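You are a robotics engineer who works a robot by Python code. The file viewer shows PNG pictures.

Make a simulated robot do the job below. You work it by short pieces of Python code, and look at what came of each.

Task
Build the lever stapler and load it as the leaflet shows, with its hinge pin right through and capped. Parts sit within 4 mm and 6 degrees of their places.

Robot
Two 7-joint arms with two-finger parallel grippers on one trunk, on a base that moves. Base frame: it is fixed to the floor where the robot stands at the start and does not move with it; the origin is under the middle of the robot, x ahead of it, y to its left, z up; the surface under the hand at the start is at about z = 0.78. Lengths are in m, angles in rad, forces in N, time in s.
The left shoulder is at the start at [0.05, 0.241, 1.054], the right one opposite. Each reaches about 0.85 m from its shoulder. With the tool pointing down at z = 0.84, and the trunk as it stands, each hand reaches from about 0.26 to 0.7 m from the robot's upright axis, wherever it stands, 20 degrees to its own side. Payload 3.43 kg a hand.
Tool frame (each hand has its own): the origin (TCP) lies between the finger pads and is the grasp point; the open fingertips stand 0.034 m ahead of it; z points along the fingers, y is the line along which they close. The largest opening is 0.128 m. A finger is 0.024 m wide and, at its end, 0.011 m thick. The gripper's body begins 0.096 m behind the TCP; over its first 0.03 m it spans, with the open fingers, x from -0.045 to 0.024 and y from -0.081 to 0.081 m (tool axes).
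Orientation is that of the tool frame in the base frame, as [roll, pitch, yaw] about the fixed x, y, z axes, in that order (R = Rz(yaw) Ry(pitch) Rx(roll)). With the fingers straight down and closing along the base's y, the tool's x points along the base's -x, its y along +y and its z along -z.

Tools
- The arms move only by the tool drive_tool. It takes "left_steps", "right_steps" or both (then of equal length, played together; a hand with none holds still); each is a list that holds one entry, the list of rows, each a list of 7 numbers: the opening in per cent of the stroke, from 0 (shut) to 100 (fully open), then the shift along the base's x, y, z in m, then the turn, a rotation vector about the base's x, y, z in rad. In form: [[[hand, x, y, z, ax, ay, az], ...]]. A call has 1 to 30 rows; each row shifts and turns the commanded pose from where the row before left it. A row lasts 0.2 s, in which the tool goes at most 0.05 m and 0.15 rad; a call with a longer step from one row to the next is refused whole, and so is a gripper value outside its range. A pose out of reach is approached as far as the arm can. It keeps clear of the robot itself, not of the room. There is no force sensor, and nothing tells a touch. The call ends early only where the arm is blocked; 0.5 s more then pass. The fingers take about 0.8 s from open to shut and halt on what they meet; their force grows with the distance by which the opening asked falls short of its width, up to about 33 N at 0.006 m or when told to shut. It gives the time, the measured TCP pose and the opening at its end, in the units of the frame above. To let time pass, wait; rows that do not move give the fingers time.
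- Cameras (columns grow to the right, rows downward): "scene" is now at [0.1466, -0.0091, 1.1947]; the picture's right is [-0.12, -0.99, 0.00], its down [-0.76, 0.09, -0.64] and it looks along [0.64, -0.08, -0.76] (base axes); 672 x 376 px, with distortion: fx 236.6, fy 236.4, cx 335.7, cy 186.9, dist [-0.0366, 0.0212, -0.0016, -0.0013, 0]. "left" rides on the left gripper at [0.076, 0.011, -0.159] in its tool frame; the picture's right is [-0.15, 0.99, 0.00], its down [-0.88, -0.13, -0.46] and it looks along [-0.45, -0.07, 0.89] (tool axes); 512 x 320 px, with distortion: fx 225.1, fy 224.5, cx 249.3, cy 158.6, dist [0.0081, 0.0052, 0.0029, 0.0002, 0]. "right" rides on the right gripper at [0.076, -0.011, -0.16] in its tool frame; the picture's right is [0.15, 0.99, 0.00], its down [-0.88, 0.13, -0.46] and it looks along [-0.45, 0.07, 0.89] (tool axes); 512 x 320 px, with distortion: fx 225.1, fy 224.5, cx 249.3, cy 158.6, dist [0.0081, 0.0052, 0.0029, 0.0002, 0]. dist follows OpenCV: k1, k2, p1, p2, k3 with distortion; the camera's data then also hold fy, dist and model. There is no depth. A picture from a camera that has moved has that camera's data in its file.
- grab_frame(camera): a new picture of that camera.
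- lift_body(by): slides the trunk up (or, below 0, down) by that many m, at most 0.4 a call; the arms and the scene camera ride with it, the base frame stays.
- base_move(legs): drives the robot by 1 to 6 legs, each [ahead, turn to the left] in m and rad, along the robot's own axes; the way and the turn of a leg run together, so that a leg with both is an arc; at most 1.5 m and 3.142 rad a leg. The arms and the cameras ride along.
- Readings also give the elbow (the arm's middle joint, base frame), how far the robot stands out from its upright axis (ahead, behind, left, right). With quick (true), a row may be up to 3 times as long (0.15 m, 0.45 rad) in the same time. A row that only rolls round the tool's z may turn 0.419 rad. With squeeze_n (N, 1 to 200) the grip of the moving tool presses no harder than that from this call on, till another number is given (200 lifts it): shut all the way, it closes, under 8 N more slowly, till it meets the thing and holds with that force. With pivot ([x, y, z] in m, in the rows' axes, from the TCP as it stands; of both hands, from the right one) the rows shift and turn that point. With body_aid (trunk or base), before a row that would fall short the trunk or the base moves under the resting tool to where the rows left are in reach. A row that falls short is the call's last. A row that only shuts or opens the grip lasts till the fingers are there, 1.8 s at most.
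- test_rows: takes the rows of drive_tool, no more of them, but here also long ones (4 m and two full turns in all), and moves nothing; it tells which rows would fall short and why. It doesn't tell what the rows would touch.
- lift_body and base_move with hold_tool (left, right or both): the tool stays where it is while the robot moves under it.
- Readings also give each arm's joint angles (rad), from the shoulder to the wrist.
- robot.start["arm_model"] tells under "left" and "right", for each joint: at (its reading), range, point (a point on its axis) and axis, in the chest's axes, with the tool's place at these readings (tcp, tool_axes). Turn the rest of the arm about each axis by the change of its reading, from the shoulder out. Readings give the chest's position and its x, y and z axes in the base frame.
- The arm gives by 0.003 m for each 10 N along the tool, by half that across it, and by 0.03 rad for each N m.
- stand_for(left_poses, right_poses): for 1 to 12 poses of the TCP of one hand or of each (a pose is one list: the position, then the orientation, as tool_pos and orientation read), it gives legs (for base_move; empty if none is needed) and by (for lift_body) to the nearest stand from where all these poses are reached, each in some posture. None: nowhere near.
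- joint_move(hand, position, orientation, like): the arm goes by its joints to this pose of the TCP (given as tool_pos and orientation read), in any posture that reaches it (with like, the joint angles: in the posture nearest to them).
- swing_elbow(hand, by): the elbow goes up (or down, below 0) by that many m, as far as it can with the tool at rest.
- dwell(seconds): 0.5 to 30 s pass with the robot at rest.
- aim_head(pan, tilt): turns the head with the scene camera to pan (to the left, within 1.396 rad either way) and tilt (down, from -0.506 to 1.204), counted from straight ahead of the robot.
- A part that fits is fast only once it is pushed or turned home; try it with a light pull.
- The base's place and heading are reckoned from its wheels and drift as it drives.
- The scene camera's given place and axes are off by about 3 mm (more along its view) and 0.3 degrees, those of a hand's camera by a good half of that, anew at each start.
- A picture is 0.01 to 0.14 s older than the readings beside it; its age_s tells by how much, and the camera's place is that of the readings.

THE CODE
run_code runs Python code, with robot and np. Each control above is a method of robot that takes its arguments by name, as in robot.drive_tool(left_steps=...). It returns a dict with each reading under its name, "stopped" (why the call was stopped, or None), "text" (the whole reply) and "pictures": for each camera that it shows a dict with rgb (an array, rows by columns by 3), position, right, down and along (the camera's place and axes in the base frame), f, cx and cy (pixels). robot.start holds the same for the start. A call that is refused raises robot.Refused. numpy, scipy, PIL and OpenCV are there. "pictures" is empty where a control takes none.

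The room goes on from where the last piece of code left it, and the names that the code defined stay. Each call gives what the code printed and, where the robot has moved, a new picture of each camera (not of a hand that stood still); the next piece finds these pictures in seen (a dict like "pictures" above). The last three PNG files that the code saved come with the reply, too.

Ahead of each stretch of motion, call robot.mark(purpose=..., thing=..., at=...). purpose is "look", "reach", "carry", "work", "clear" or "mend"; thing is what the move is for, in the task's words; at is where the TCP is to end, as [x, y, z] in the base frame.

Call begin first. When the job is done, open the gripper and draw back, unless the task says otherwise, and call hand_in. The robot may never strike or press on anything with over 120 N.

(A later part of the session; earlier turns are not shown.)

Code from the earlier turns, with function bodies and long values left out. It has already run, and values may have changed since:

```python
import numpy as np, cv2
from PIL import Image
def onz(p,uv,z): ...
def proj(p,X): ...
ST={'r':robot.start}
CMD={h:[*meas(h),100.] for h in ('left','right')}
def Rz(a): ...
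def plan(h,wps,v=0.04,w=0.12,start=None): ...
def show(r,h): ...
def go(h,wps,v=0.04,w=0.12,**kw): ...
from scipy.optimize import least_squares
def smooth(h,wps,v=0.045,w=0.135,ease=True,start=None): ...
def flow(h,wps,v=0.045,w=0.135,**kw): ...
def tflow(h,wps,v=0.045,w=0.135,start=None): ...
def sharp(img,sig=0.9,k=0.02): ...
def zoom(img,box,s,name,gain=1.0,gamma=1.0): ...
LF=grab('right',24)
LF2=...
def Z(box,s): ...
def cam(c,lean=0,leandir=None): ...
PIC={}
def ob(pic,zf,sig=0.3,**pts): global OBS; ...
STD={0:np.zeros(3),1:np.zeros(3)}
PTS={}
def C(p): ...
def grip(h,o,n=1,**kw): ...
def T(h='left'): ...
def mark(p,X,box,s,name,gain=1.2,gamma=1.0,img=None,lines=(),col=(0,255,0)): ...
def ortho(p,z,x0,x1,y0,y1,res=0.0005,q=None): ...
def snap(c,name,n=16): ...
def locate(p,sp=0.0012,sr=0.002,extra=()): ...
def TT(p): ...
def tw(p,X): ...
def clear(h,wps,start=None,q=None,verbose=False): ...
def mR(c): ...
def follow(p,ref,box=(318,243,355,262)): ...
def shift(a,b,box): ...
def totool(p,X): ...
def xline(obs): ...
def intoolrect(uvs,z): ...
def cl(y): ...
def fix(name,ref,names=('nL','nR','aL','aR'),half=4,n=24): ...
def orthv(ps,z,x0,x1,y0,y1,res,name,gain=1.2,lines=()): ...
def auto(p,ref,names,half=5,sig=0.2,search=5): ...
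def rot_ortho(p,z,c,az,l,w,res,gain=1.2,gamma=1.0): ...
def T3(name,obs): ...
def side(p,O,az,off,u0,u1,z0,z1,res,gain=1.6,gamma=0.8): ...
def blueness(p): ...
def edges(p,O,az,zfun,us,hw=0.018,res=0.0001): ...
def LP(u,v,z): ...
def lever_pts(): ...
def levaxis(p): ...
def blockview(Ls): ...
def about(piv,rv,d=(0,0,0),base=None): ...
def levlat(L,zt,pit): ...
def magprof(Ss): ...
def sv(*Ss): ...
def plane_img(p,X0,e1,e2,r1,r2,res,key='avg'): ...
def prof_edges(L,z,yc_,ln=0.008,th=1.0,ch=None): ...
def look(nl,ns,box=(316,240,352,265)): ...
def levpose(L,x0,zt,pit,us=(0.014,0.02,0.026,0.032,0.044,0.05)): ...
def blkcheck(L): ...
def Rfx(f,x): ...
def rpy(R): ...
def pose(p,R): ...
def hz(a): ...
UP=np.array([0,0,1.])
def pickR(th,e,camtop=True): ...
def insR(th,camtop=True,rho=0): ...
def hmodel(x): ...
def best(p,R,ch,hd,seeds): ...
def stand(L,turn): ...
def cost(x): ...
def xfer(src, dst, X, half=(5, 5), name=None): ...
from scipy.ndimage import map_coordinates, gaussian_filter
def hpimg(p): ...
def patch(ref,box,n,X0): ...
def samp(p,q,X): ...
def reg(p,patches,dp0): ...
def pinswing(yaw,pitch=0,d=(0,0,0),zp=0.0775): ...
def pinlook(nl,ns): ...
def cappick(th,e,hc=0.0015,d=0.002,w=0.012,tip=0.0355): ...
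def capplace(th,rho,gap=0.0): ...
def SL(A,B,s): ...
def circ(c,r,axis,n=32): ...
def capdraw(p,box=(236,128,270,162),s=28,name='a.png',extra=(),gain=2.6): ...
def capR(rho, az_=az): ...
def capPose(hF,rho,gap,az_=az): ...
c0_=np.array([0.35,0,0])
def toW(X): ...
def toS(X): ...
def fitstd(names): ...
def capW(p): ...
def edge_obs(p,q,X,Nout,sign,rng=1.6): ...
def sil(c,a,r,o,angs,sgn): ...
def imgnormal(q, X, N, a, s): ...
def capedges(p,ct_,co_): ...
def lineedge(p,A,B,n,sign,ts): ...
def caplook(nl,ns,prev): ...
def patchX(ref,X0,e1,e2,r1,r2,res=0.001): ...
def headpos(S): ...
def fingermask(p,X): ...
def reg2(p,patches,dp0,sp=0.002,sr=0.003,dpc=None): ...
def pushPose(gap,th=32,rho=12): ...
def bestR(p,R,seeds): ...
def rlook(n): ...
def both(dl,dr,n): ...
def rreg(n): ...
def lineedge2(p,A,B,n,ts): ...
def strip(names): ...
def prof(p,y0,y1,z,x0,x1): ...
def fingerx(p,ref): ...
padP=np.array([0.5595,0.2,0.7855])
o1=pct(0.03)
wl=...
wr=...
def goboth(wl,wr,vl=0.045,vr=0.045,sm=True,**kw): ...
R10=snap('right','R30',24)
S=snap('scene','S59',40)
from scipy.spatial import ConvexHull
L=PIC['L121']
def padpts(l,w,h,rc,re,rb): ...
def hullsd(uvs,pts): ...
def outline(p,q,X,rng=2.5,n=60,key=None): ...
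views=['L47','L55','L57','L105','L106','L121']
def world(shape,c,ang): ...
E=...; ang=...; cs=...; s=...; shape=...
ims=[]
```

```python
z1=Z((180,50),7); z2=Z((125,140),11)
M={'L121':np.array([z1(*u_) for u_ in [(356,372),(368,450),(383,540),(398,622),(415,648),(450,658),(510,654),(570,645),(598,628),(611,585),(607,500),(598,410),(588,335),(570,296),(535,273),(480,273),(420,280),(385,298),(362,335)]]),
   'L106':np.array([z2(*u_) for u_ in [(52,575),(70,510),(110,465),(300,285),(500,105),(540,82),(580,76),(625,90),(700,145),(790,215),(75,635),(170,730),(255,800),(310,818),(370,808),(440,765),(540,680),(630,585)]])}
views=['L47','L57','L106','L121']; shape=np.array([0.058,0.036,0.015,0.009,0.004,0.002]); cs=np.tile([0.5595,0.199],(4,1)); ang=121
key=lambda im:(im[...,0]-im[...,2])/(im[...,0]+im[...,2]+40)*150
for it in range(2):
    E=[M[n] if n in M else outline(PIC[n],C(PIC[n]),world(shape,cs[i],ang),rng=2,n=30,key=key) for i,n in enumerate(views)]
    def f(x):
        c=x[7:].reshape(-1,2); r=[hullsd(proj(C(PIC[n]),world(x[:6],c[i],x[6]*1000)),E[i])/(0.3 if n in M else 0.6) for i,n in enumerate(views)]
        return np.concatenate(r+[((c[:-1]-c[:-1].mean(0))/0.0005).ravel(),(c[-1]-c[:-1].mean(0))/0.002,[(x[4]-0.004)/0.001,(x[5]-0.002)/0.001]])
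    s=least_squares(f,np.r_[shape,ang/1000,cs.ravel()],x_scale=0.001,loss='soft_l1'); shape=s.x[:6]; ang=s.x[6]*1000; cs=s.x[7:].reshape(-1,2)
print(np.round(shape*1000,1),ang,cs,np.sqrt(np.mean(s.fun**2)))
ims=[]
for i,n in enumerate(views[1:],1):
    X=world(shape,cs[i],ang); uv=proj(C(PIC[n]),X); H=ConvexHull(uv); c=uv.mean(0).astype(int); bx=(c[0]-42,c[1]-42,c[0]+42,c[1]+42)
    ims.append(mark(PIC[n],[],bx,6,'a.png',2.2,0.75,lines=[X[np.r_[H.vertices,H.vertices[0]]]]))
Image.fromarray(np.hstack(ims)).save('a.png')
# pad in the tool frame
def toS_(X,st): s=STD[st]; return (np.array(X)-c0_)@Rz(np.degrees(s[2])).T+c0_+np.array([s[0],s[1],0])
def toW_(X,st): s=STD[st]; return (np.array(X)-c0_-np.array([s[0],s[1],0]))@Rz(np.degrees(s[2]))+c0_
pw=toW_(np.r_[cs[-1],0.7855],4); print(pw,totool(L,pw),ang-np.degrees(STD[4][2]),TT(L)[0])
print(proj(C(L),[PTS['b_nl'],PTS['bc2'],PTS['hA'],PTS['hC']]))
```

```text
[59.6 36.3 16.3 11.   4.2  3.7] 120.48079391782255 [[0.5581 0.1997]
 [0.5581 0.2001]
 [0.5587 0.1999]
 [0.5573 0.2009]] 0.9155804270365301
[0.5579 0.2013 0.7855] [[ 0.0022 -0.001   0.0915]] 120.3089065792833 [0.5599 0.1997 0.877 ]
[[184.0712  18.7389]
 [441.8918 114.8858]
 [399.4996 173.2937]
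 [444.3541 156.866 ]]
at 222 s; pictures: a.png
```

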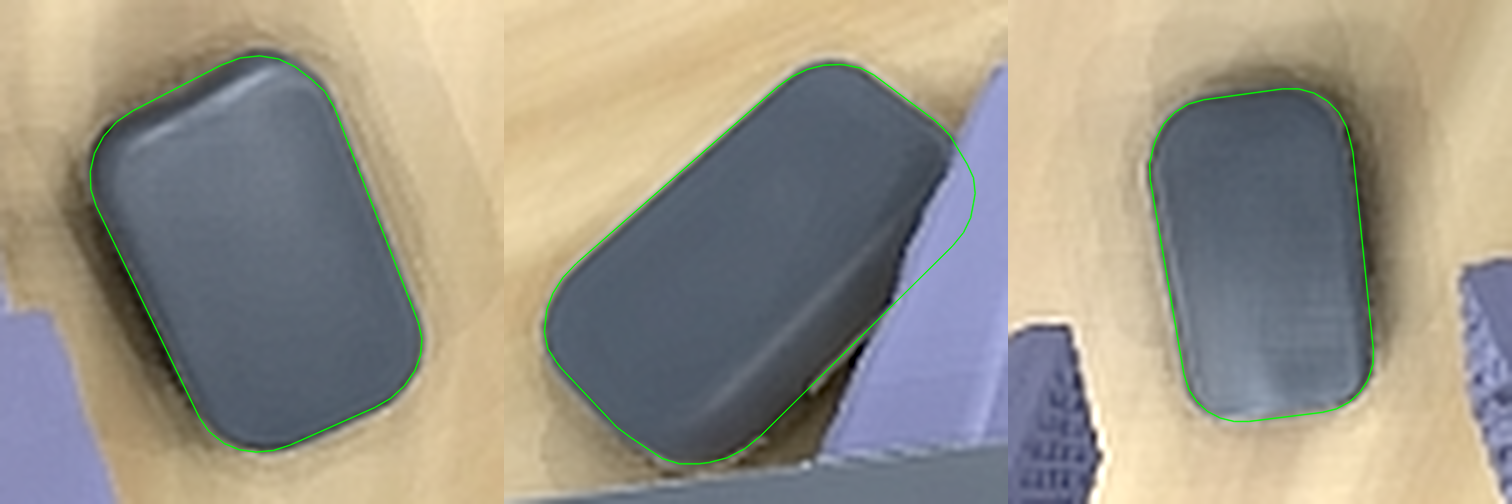

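```python
Rp=cam(120.7); tgt=np.array([pw[0],pw[1],0.8235])+(CMD['left'][0]-TT(L)[0])*np.array([1,1,0]); print(tgt)
r=flow('left',[(tgt,Rp,None)],v=0.02)
La=snap('left','L122',24); La['stand']=4
r=grip('left',0,1,squeeze_n=25)
Lb=snap('left','L123',24); Lb['stand']=4
a=zoom(La['sh'],(195,85,315,195),6,'a.png',2.4,0.75); b=zoom(Lb['sh'],(195,85,315,195),6,'a.png',2.4,0.75); Image.fromarray(np.hstack([a,b])).save('a.png')
```

```text
[0.5575 0.2016 0.8235]
left t 223.0 pos [0.5578 0.202  0.8255] err(mm) [0.3 0.4 2. ] rot err(deg) [ 0.29  0.07 -0.21] open 0.0583 stopped None
  joints [1.018, 1.4, -0.927, 1.751, 1.496, -1.686, -0.131] elbow [0.3599, 0.4203, 1.0317] chest [-0.0387, 0.0336, 1.0549]
left t 224.5 pos [0.557  0.2028 0.8249] err(mm) [-0.5  1.2  1.4] rot err(deg) [-0.08 -0.09 -0.09] open 0.0339 stopped None
  joints [1.014, 1.407, -0.925, 1.752, 1.503, -1.677, -0.136] elbow [0.3559, 0.4261, 1.0301] chest [-0.0387, 0.0336, 1.0549]
at 225 s; pictures: scene, left, a.png
```

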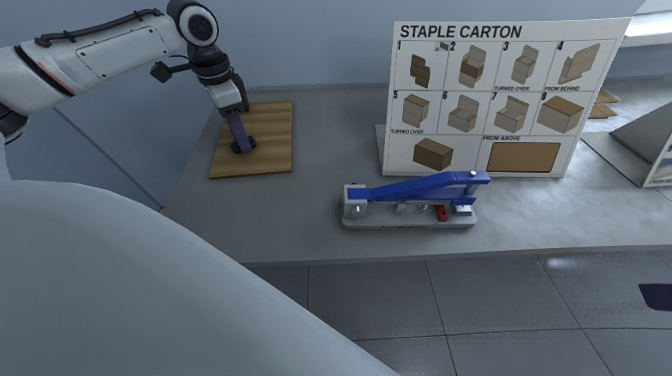

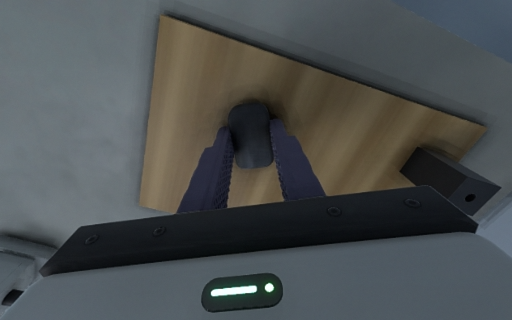

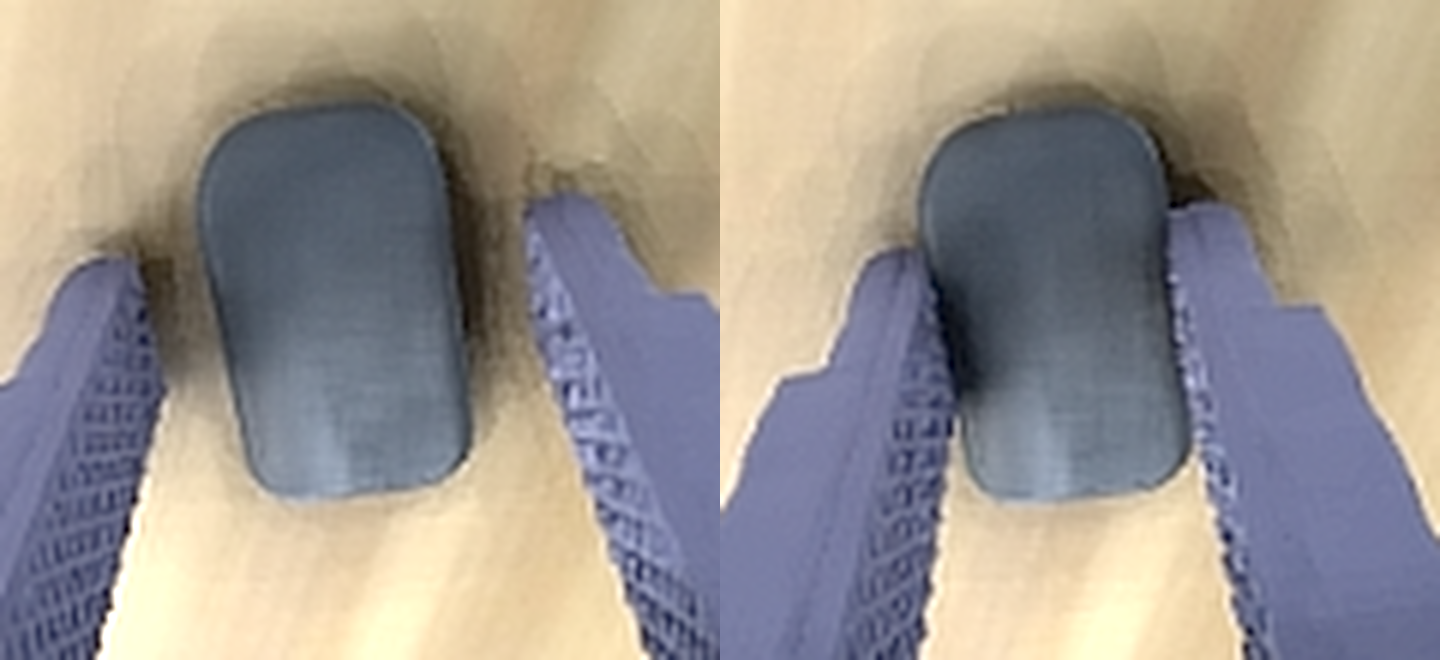

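```python
z3=Z((195,85),6); Tq=T('left')
E=np.array([z3(u_-720,v_) for u_,v_ in [(1010,108),(1060,105),(1100,105),(1135,120),(1157,155),(1166,200),(965,121),(935,150),(920,200),(924,240),(975,480),(1010,503),(1070,499),(1130,492),(1170,477),(1188,440),(962,430)]])
Rflip=np.diag([1,-1,-1.])
def padtool(x,zb): return padpts(*shape)@Rz(x[2]*1000).T@Rflip+np.array([x[0],x[1],zb])
for zb in (0.038,0.039,0.040):
    s=least_squares(lambda x:hullsd(proj(Tq,padtool(x,zb)),E),[0,0,0],x_scale=0.001); print(zb,s.x*1000,np.sqrt(np.mean(s.fun**2)))
    if zb==0.039: padX=s.x.copy()
padB=np.array([padX[0],0.0,0.039])
studS=np.array([0.3478,-0.2557,0.9003]); studW=toW(studS); cW=90.76-np.degrees(STD[3][2]); Rs_=cam(cW); print(studW,cW)
ph=studW+UP*0.022-Rs_@padB; pc=CMD['left'][0]
w3=[(pc+np.array([-0.003,-0.003,0.035]),Rp,None),(np.array([0.46,0.07,0.94]),SL(Rp,Rs_,0.4),None),(np.array([0.36,-0.14,0.975]),SL(Rp,Rs_,0.9),None),(ph,Rs_,None)]
t=tflow('left',w3+[(ph-UP*0.045,Rs_,None)]); q=clear('left',w3,verbose=True)
```

```text
0.038 [-0.1594  0.2883 -0.4389] 0.5041831915360818
0.039 [-0.5026  0.2393 -0.4508] 0.523543039931371
0.04 [-0.8465  0.1876 -0.4766] 0.5817300807550612
[ 0.3484 -0.2529  0.9003] 88.26335101913457
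15 rows
every row is in reach
0 [0.5558 0.1999 0.8495] [ 1.06  1.41 -0.9   1.76  1.52 -1.75 -0.12] 0.0 0.264 body
1 [0.5413 0.1829 0.8855] [ 1.14  1.37 -0.86  1.8   1.55 -1.87 -0.09] 0.0 0.256 body
2 [0.5181 0.1531 0.9071] [ 1.2   1.3  -0.84  1.87  1.58 -1.95 -0.01] 0.0 0.24 body
3 [0.4938 0.1204 0.9227] [ 1.31  1.23 -0.91  1.93  1.64 -1.99  0.09] 0.0 0.225 body
4 [0.47   0.086  0.9351] [ 1.45  1.15 -1.03  1.97  1.69 -1.99  0.19] 0.0 0.205 body
5 [0.4478 0.0499 0.9457] [ 1.53  1.04 -1.09  1.98  1.74 -1.99  0.27] 0.0 0.177 body
6 [0.4257 0.0135 0.955 ] [ 1.58  0.92 -1.12  1.96  1.76 -1.99  0.34] 0.0 0.156 body
7 [ 0.4043 -0.0237  0.963 ] [ 1.62  0.78 -1.14  1.93  1.78 -1.99  0.4 ] 0.0 0.142 body
8 [ 0.3849 -0.0622  0.9693] [ 1.64  0.65 -1.16  1.87  1.77 -1.98  0.43] 0.0 0.135 finger
9 [ 0.3692 -0.1026  0.9736] [ 1.67  0.51 -1.18  1.78  1.75 -1.97  0.42] 0.0 0.135 finger
10 [ 0.3592 -0.145   0.975 ] [ 1.68  0.38 -1.21  1.65  1.72 -1.96  0.37] 0.0 0.139 finger
11 [ 0.3529 -0.1881  0.972 ] [ 1.7   0.25 -1.24  1.5   1.67 -1.93  0.31] 0.0 0.141 finger
12 [ 0.3489 -0.231   0.9655] [ 1.71  0.12 -1.28  1.32  1.63 -1.9   0.24] 0.0 0.139 finger
13 [ 0.3484 -0.2524  0.9613] [ 1.71  0.05 -1.29  1.21  1.61 -1.88  0.18] 0.0 0.137 finger
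leaflet clearance (0.13457857791877692, 'finger', 9) lowest (np.float64(0.9295464226440754), 'body', 0) q end [ 1.71  0.05 -1.29  1.21  1.61 -1.88  0.18] elbow [0.3895 0.0303 1.1039]
at 225 s; pictures: scene
```

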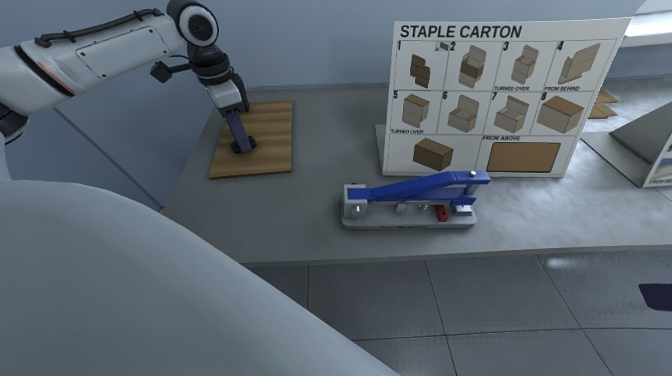

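```python
robot.mark(purpose='carry',thing='pad',at=(ph-UP*0.029).tolist())
r=flow('left',w3)
L=snap('left','L124',32); S=snap('scene','S60',40); S['sh']=sharp(S['avg'],0.55,0.03)
zoom(L['sh'],(170,0,340,200),5,'a.png',1.4,0.9); zoom(S['sh'],(435,135,515,215),13,'b.png',1.4,0.9)
```

```text
left t 227.8 pos [ 0.3487 -0.251   0.9614] err(mm) [0.3 1.4 0.1] rot err(deg) [ 0.11 -0.09 -0.26] open 0.0339 stopped None
  joints [1.82, 0.065, -1.471, 1.211, 1.766, -1.765, 0.162] elbow [0.3866, 0.0382, 1.138] chest [-0.0382, 0.0349, 1.058]
at 228 s; pictures: scene, left, a.png, b.png
```

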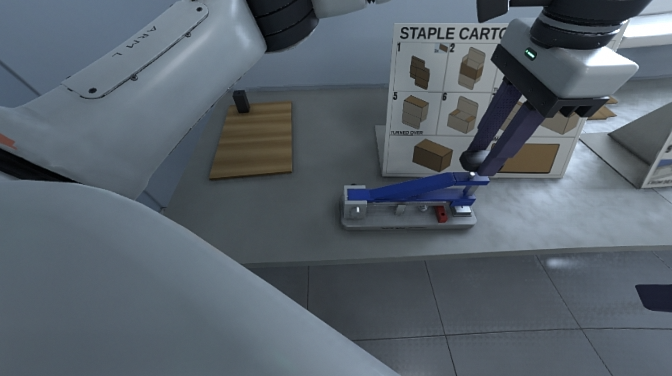

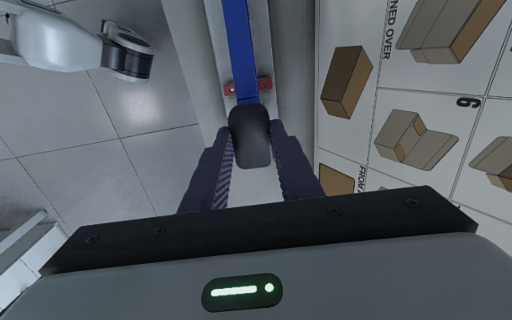

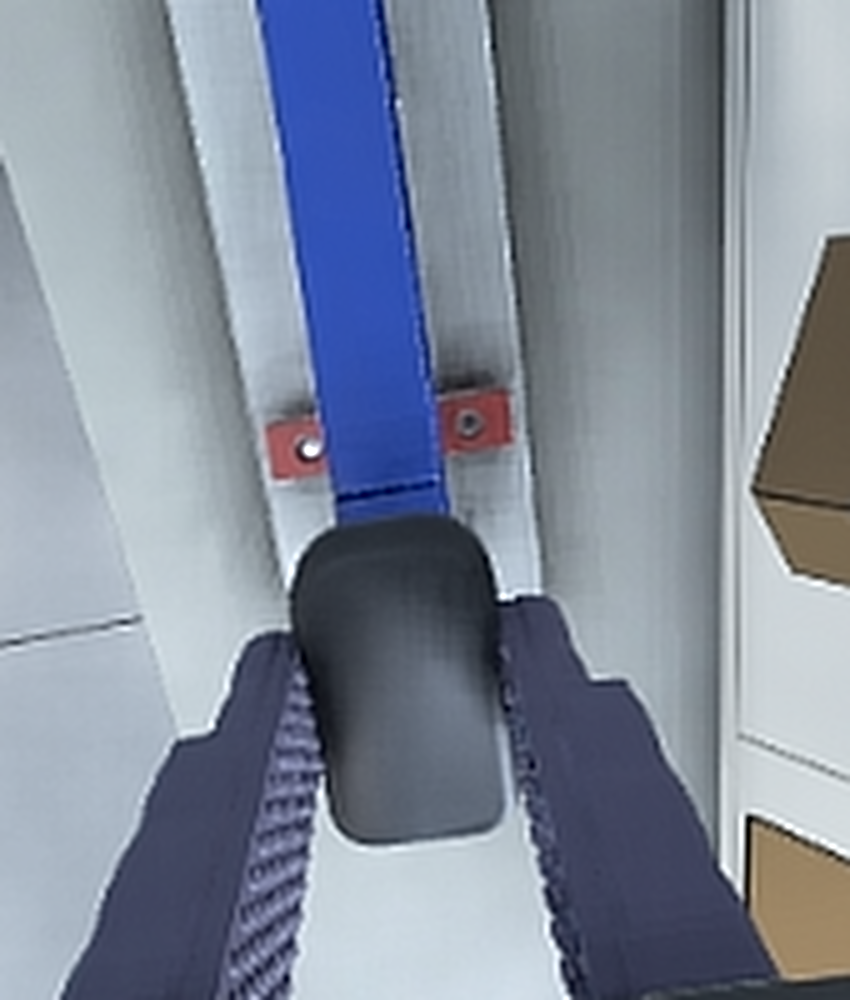

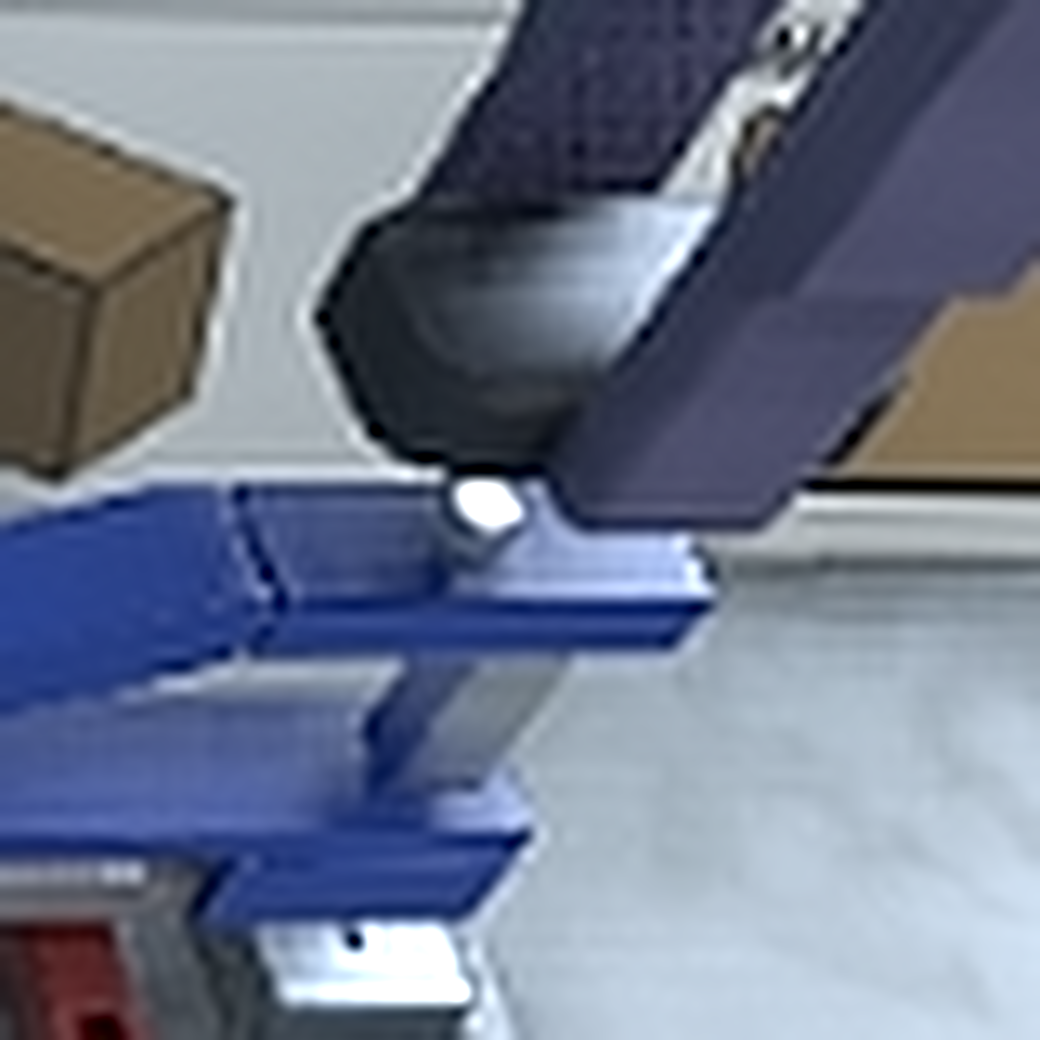

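```python
L=PIC['L124']; S=PIC['S60']; za=Z((170,0),5); zc=Z((160,10),5); q1=C(PIC['R21'])
zP=0.8933
jr=[onz(q1,zc(*u_),zP) for u_ in [(945,100),(911,263)]]; fr=[onz(q1,zc(*u_),zP) for u_ in [(1458,101),(1408,281)]]; st=onz(q1,zc(1177,164),0.9008)
jm=(jr[0]+jr[1])/2; fm=(fr[0]+fr[1])/2; e=(fm-jm)/np.linalg.norm(fm-jm)
print(jr,fr,'len',np.linalg.norm(fm-jm),'stud along',(st-jm)@e,'across',np.cross(e,st-jm)[2],'width',np.linalg.norm(jr[0]-jr[1]))
ob('L124',za,sig=0.3,rN=(308,447),rF=(469,424)); locate(L)
q=C(L); jl=[onz(q,za(*u_),zP) for u_ in [(334,498),(441,484)]]; print('joint',jl,np.linalg.norm(jl[0]-jl[1]))
im=ortho(L,zP,0.323,0.373,-0.30,-0.19,0.0001); im=np.clip(im*1.6,0,255).astype(np.uint8).copy()
for k in range(0,500,50): im[k,::8]=(255,255,0)
for k in range(0,1100,50): im[::8,k]=(255,255,0)
im2=np.clip(ortho(PIC['R21'],zP,0.323,0.373,-0.30,-0.19,0.0001)*1.6,0,255).astype(np.uint8).copy()
for k in range(0,500,50): im2[k,::8]=(255,255,0)
for k in range(0,1100,50): im2[::8,k]=(255,255,0)
Image.fromarray(np.vstack([im,im2])).save('a.png')
E=np.array([za(*u_) for u_ in [(345,522),(400,514),(440,514),(470,531),(490,565),(497,595),(320,538),(298,572),(291,610),(296,645),(333,815),(352,841),(385,845),(440,840),(480,834),(501,818),(504,785)]])
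shp=shape-np.array([0.001,0.001,0.0005,0,0,0])
def padtool(x,zb): return padpts(*shp)@Rz(x[2]*1000).T@Rflip+np.array([x[0],x[1],zb])
s=least_squares(lambda x:hullsd(proj(Tq,padtool(x,0.039)),E),[0,0,0],x_scale=0.001); print(s.x*1000,np.sqrt(np.mean(s.fun**2))); padX=s.x.copy()
padB=np.array([padX[0],padX[1],0.039]); pb=toS(tw(L,padB)[0]); print('pad bottom centre',pb)
ob('S60',Z((435,135),13),sig=0.25,stud=(489,503),pf=(716,600),pr=(277,600)); PTS['stud']=st; PTS['pf']=fr[1]; PTS['pr']=jr[1]; locate(S,sp=0.002,sr=0.003)
X=toS(tw(L,padtool(padX,0.039))); uv=proj(C(S),X); H=ConvexHull(uv)
fing=[toS(tw(L,[[-0.0115,sg*y_,0.035],[0.0115,sg*y_,0.035]])) for sg in (1,-1) for y_ in (0.017,0.028)]
mark(S,[st],(450,140,510,190),18,'b.png',1.6,0.8,lines=[X[np.r_[H.vertices,H.vertices[0]]]]+[(f_,(255,0,0)) for f_ in fing])
```

```text
[array([ 0.3575, -0.2266,  0.8933]), array([ 0.3362, -0.2269,  0.8933])] [array([ 0.3586, -0.2842,  0.8933]), array([ 0.338 , -0.285 ,  0.8933])] len 0.057873203172923715 stud along 0.02865802230829885 across 0.0005727313033097704 width 0.021332070294976673
L124 dp [-0.23  0.45  0.17] [0.01 0.01 0.01] res [[-0.13, 0.11], [0.11, -0.14]]
  true TCP [ 0.3485 -0.2513  0.9612] cmd [ 0.3484 -0.2524  0.9613] t2 [ 0.3481 -0.2514  0.9625]
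joint [array([ 0.337 , -0.2269,  0.8933]), array([ 0.3588, -0.2271,  0.8933])] 0.02174274696178015
[-0.9082 -0.4263 -1.8757] 0.900042566647483
pad bottom centre [ 0.3474 -0.2549  0.9222]
S60 dp [-0.89  0.02 -0.15] [-0.07  0.04  0.06] res [[-0.02, -0.3], [0.01, -0.24], [0.01, 0.56]]
at 228 s; pictures: a.png, b.png
```

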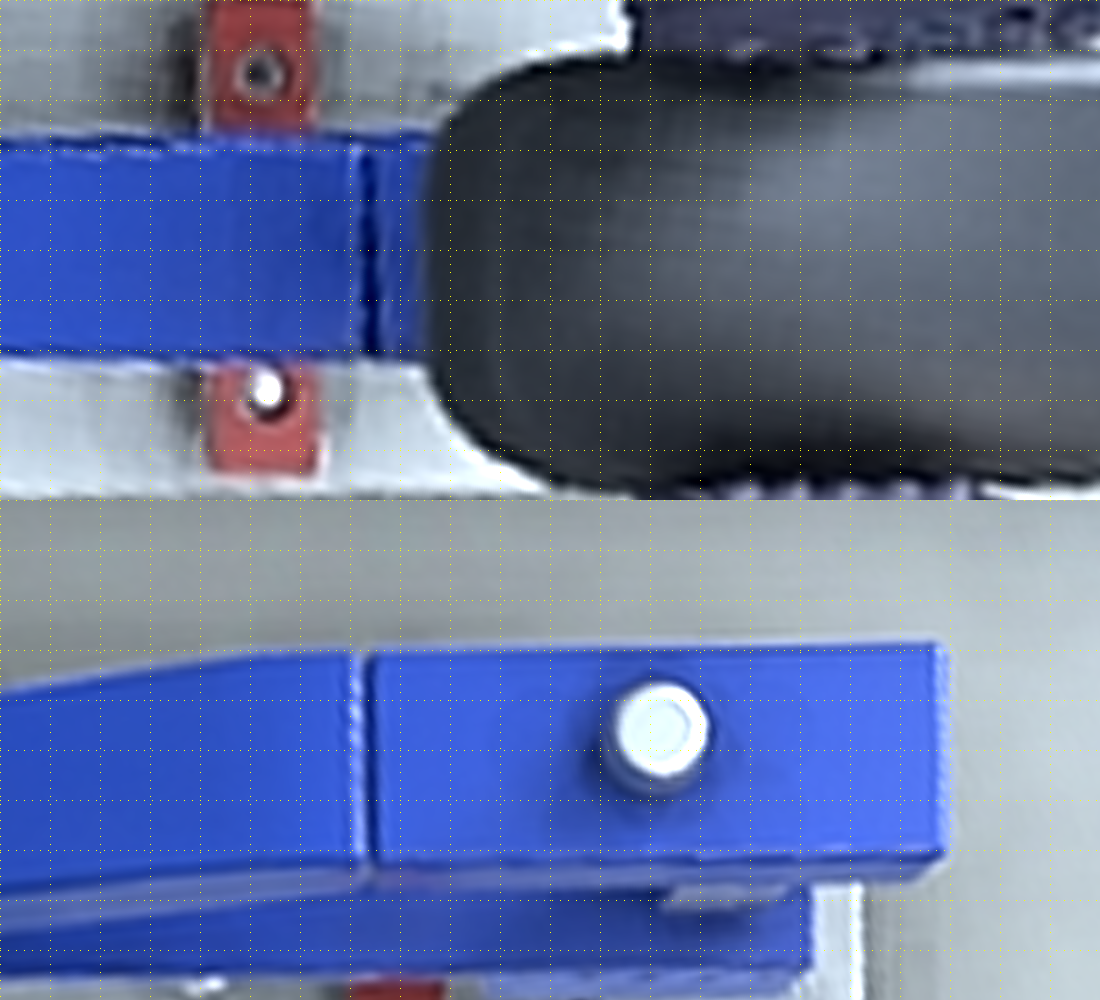

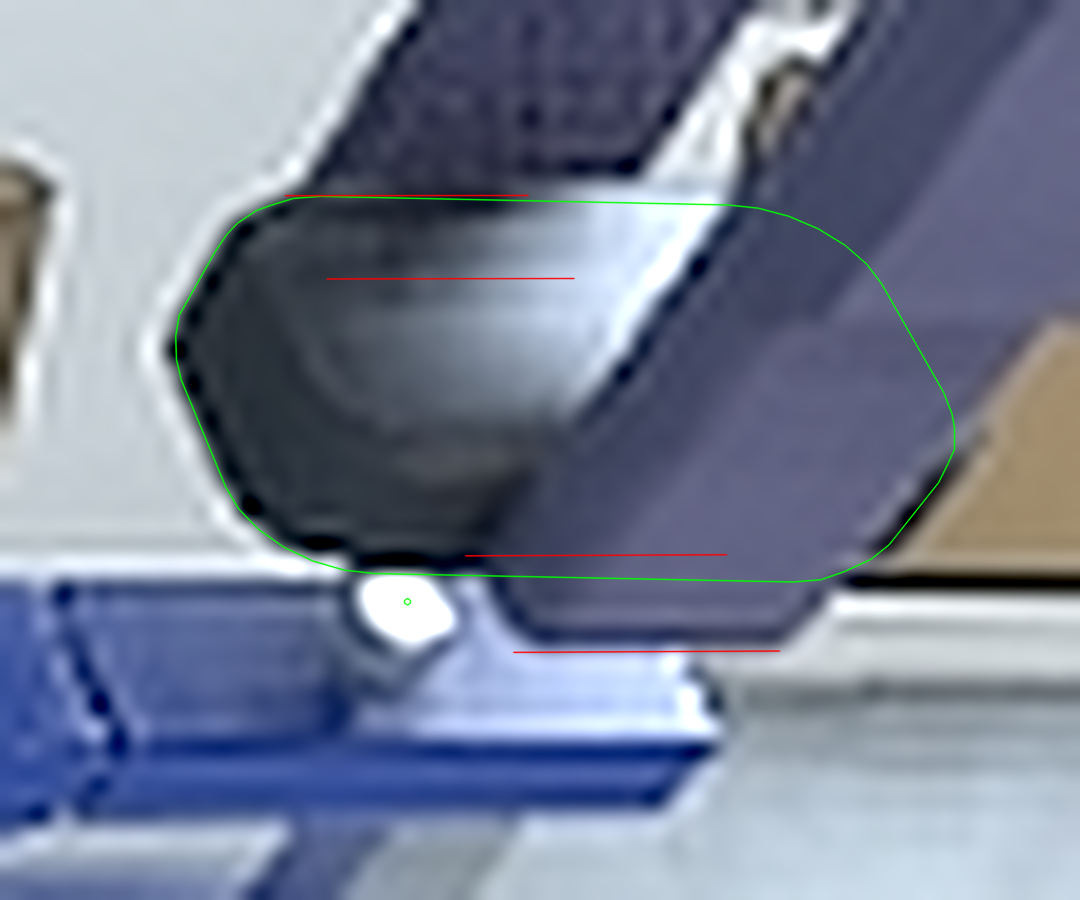

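```python
padB=np.array([-0.0007,0,0.039])
pc=CMD['left'][0]+np.array([0.0003,-0.0007,0])
robot.mark(purpose='carry',thing='pad',at=(pc-UP*0.029).tolist())
r=go('left',[(pc-UP*0.017,Rs_,None,0.009),(pc-UP*0.026,Rs_,None,0.003)])
def padlook(nl,ns,pl_,ps_):
    L=snap('left',nl,32); S=snap('scene',ns,40); S['sh']=sharp(S['avg'],0.55,0.03); S['dp']=PIC['S60']['dp'].copy()
    a=zoom(PIC[pl_]['sh'],(205,60,295,180),8,'a.png',1.5,0.9); b=zoom(L['sh'],(205,60,295,180),8,'a.png',1.5,0.9); Image.fromarray(np.hstack([a,b])).save('a.png')
    a=zoom(PIC[ps_]['sh'],(420,145,505,230),8,'b.png',1.4,0.9); b=zoom(S['sh'],(420,145,505,230),8,'b.png',1.4,0.9); Image.fromarray(np.hstack([a,b])).save('b.png')
    for n,bx in dict(ramp=(405,168,450,192),nose=(452,196,478,208),red=(432,203,450,224),block=(340,182,370,204),leaf=(395,20,470,110)).items():
        try: print(n,np.round(shift(PIC['S60']['avg'],S['avg'],bx),2),end='; ')
        except cv2.error: print(n,'x',end='; ')
    print('pad in hand',np.round(shift(PIC['L124']['avg'],L['avg'],(232,140,270,172)),2))
    return L,S
L,S=padlook('L125','S61','L124','S60')
```

```text
left t 229.2 pos [ 0.3509 -0.2514  0.9394] err(mm) [2.2 1.7 4.1] rot err(deg) [-0.06  0.04 -0.26] open 0.0339 stopped None
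  joints [1.778, 0.079, -1.485, 1.246, 1.737, -1.73, 0.173] elbow [0.3939, 0.0412, 1.122] chest [-0.0386, 0.0351, 1.0581]
ramp [-0.06  0.11]; nose [-0.06  0.08]; red [-0.03 -0.03]; block [0.07 0.06]; leaf [-0.06  0.24]; pad in hand [-0.01  0.02]
at 229 s; pictures: scene, left, a.png, b.png
```

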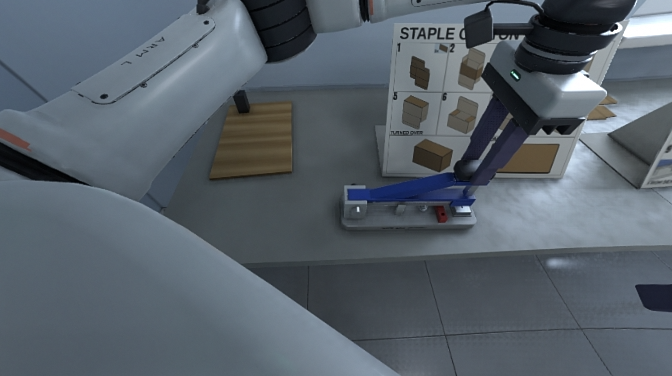

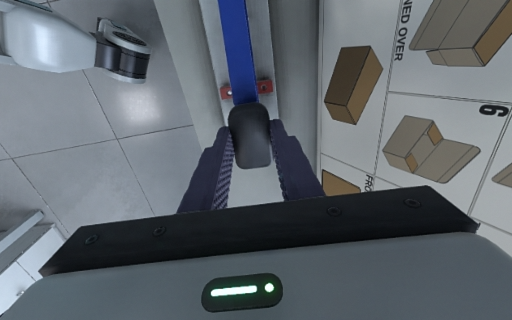

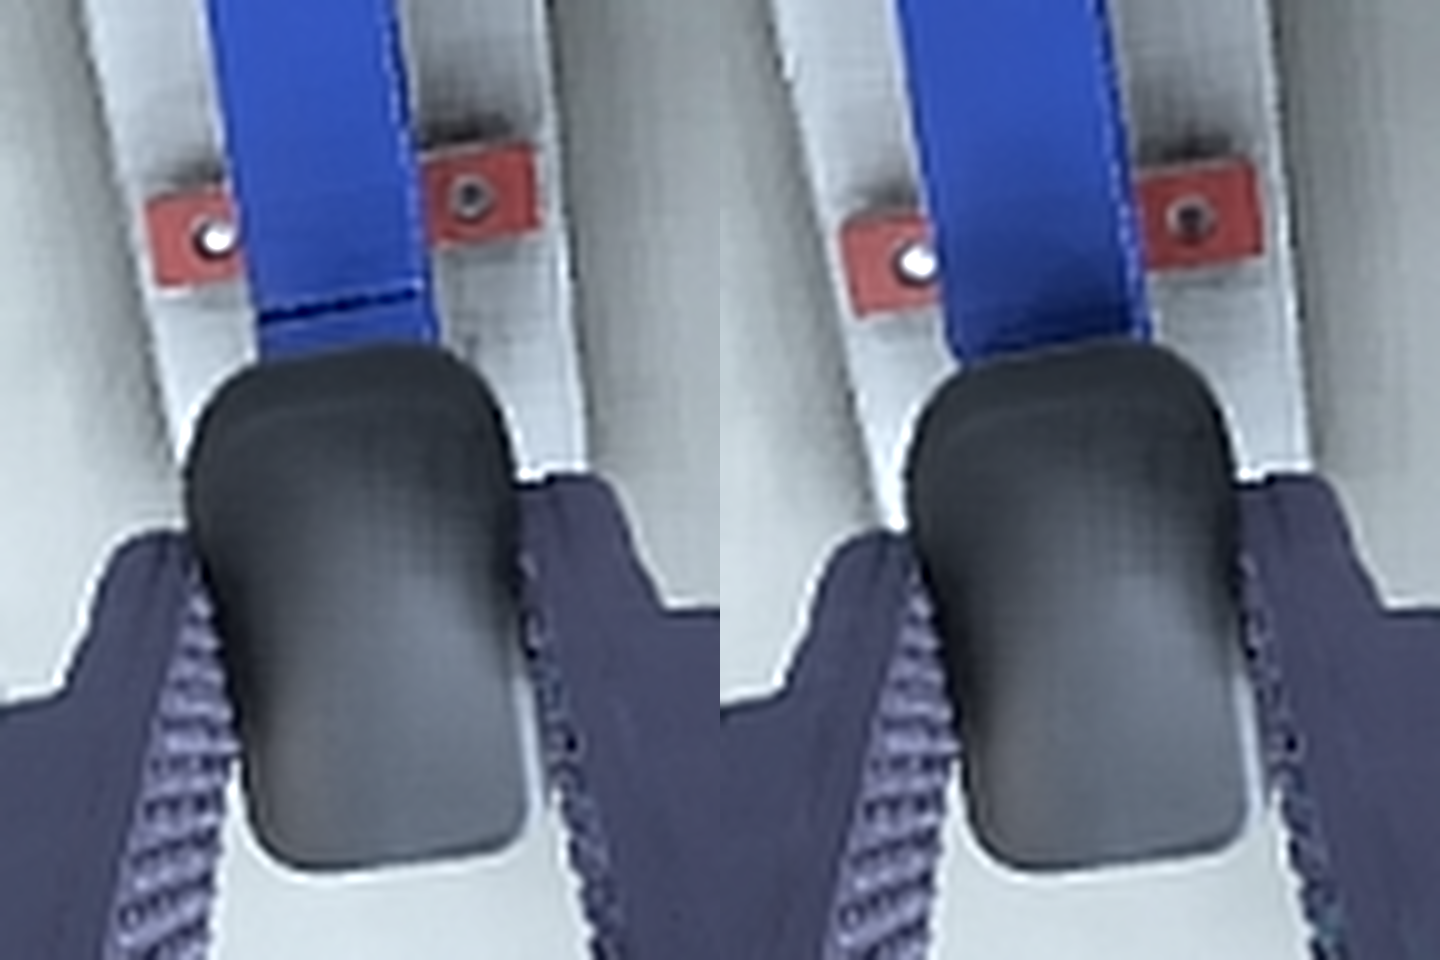

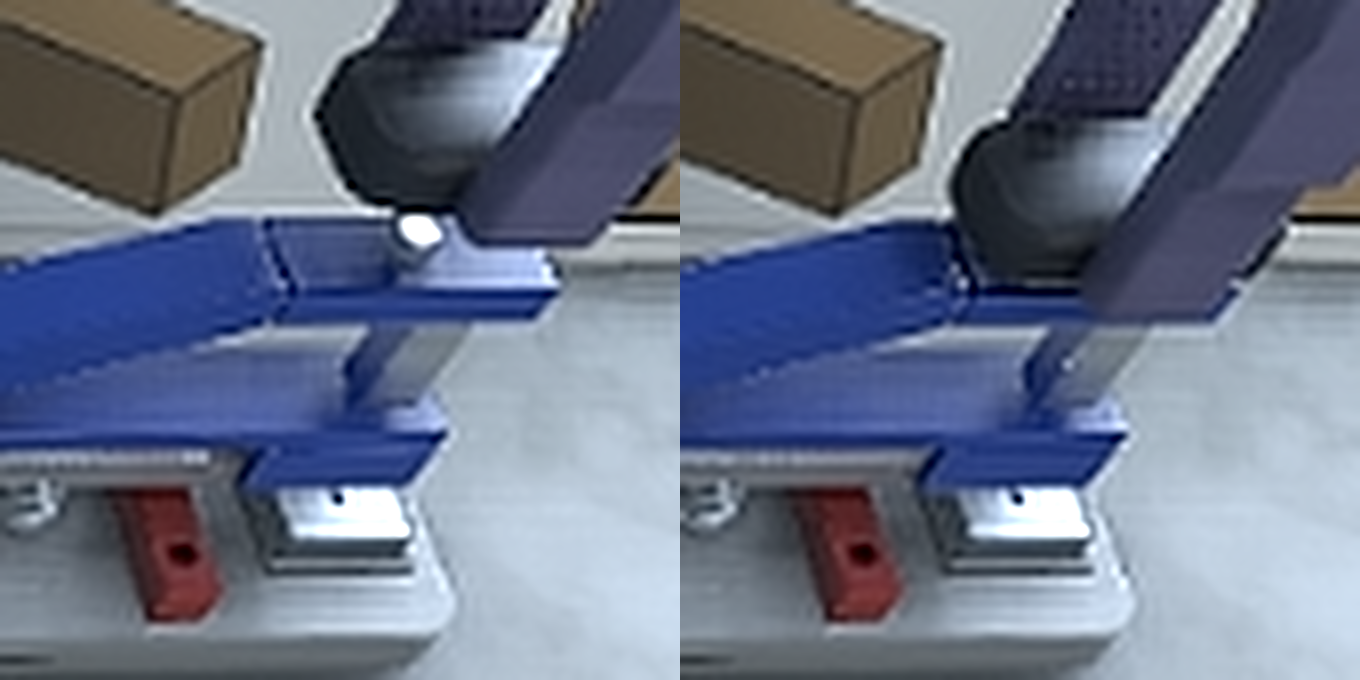

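```python
za=Z((205,60),8)
ob('L124',za,sig=0.2,rN=(215,238),rF=(470,196)); locate(PIC['L124'])
ob('L125',lambda u_,v_:za(u_-720,v_),sig=0.2,rN=(917,262),rF=(1190,217)); locate(PIC['L125'],sp=0.002,sr=0.002)
for n in ('L124','L125'): print(n,'pad',toS(tw(PIC[n],padB)[0]))
ims=[]
for n in ('L124','L125'):
    im=np.clip(ortho(PIC[n],zP,0.323,0.373,-0.30,-0.19,0.0001)*1.6,0,255).astype(np.uint8).copy()
    for k in range(0,500,50): im[k,::8]=(255,255,0)
    for k in range(0,1100,50): im[::8,k]=(255,255,0)
    ims.append(im)
Image.fromarray(np.vstack(ims)).save('a.png')
S=PIC['S61']; L=PIC['L125']
X=toS(tw(L,padtool([-0.0007,0,0],0.039))); uv=proj(C(S),X); H=ConvexHull(uv)
fing=[toS(tw(L,[[-0.0115,sg*y_,0.035],[0.0115,sg*y_,0.035]])) for sg in (1,-1) for y_ in (0.017,0.028)]
mark(S,[st],(445,148,505,198),18,'b.png',1.6,0.8,lines=[X[np.r_[H.vertices,H.vertices[0]]]]+[(f_,(255,0,0)) for f_ in fing])
print(shift(PIC['S60']['avg'],np.roll(S['avg'],(9,-5),(0,1)) if False else np.roll(S['avg'],(-9,5),(0,1)),(478,135,510,170)))
```

```text
L124 dp [-0.35  0.55  0.75] [ 0.02  0.   -0.04] res [[-0.26, -0.19], [0.24, 0.19]]
  true TCP [ 0.3483 -0.2512  0.9618] cmd [ 0.3484 -0.2524  0.9613] t2 [ 0.3481 -0.2514  0.9625]
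L125 dp [-1.27  0.25  1.63] [ 0.    0.   -0.04] res [[-0.18, -0.19], [0.16, 0.19]]
  true TCP [ 0.3496 -0.2512  0.941 ] cmd [ 0.3487 -0.2531  0.9353] t2 [ 0.3508 -0.2518  0.9395]
L124 pad [ 0.3477 -0.2546  0.9228]
L125 pad [ 0.349  -0.2546  0.902 ]
Traceback (most recent call last):
  File "code262", line 17, in <module>
    print(shift(PIC['S60']['avg'],np.roll(S['avg'],(9,-5),(0,1)) if False else np.roll(S['avg'],(-9,5),(0,1)),(478,135,510,170)))
          ~~~~~^^^^^^^^^^^^^^^^^^^^^^^^^^^^^^^^^^^^^^^^^^^^^^^^^^^^^^^^^^^^^^^^^^^^^^^^^^^^^^^^^^^^^^^^^^^^^^^^^^^^^^^^^^^^^^^^^
  File "code73", line 4, in shift
    w=np.eye(2,3,dtype=np.float32); cc,w=cv2.findTransformECC(hp(a),hp(b),w,cv2.MOTION_TRANSLATION,(3,100,1e-6),None,1); return w[:,2]
                                         ~~~~~~~~~~~~~~~~~~~~^^^^^^^^^^^^^^^^^^^^^^^^^^^^^^^^^^^^^^^^^^^^^^^^^^^^^^^^^^
cv2.error: OpenCV(4.12.0) /io/opencv/modules/video/src/ecc.cpp:589: error: (-7:Iterations do not converge) The algorithm stopped before its convergence. The correlation is going to be minimized. Images may be uncorrelated or non-overlapped in function 'findTransformECC'
at 229 s; pictures: a.png, b.png
```

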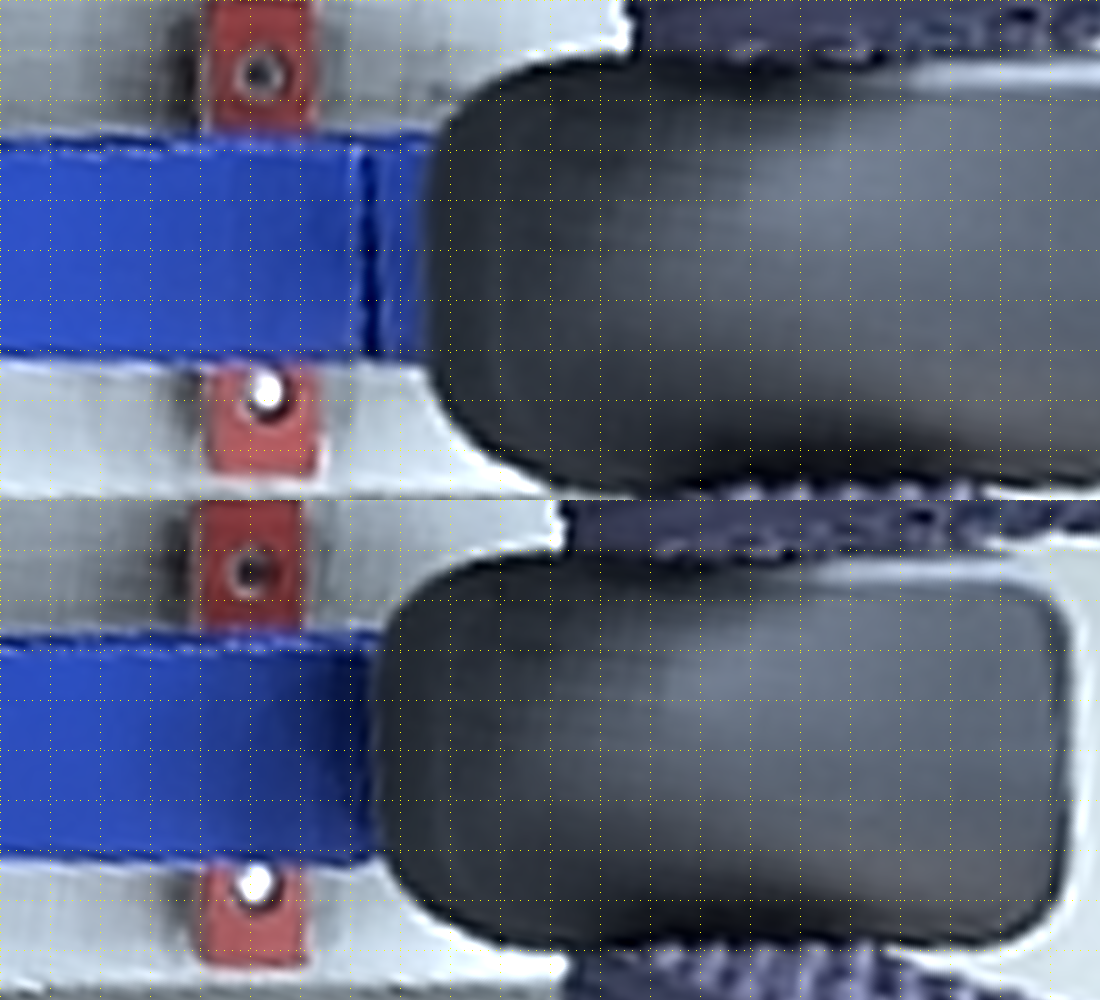

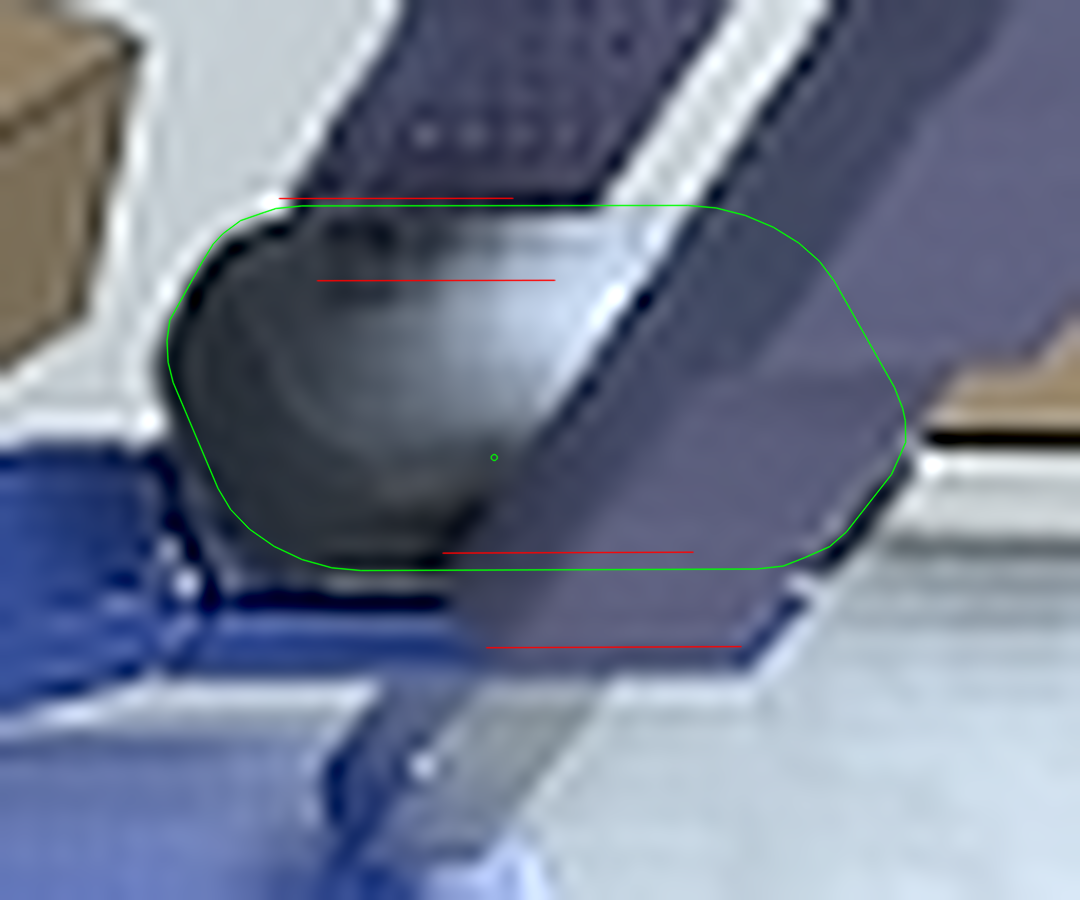

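```python
im=sharp(LF2['avg'],0.8,0.03)
zoom(im,(236,58,392,130),9,'a.png',1.3,0.9)
zoom(im,(150,58,245,145),10,'b.png',1.5,0.8)
im1=sharp(LF['avg'],0.8,0.03); zoom(im1,(168,138,305,208),10,'c.png',1.4,0.85)
```

```text
at 229 s; pictures: a.png, b.png, c.png
```

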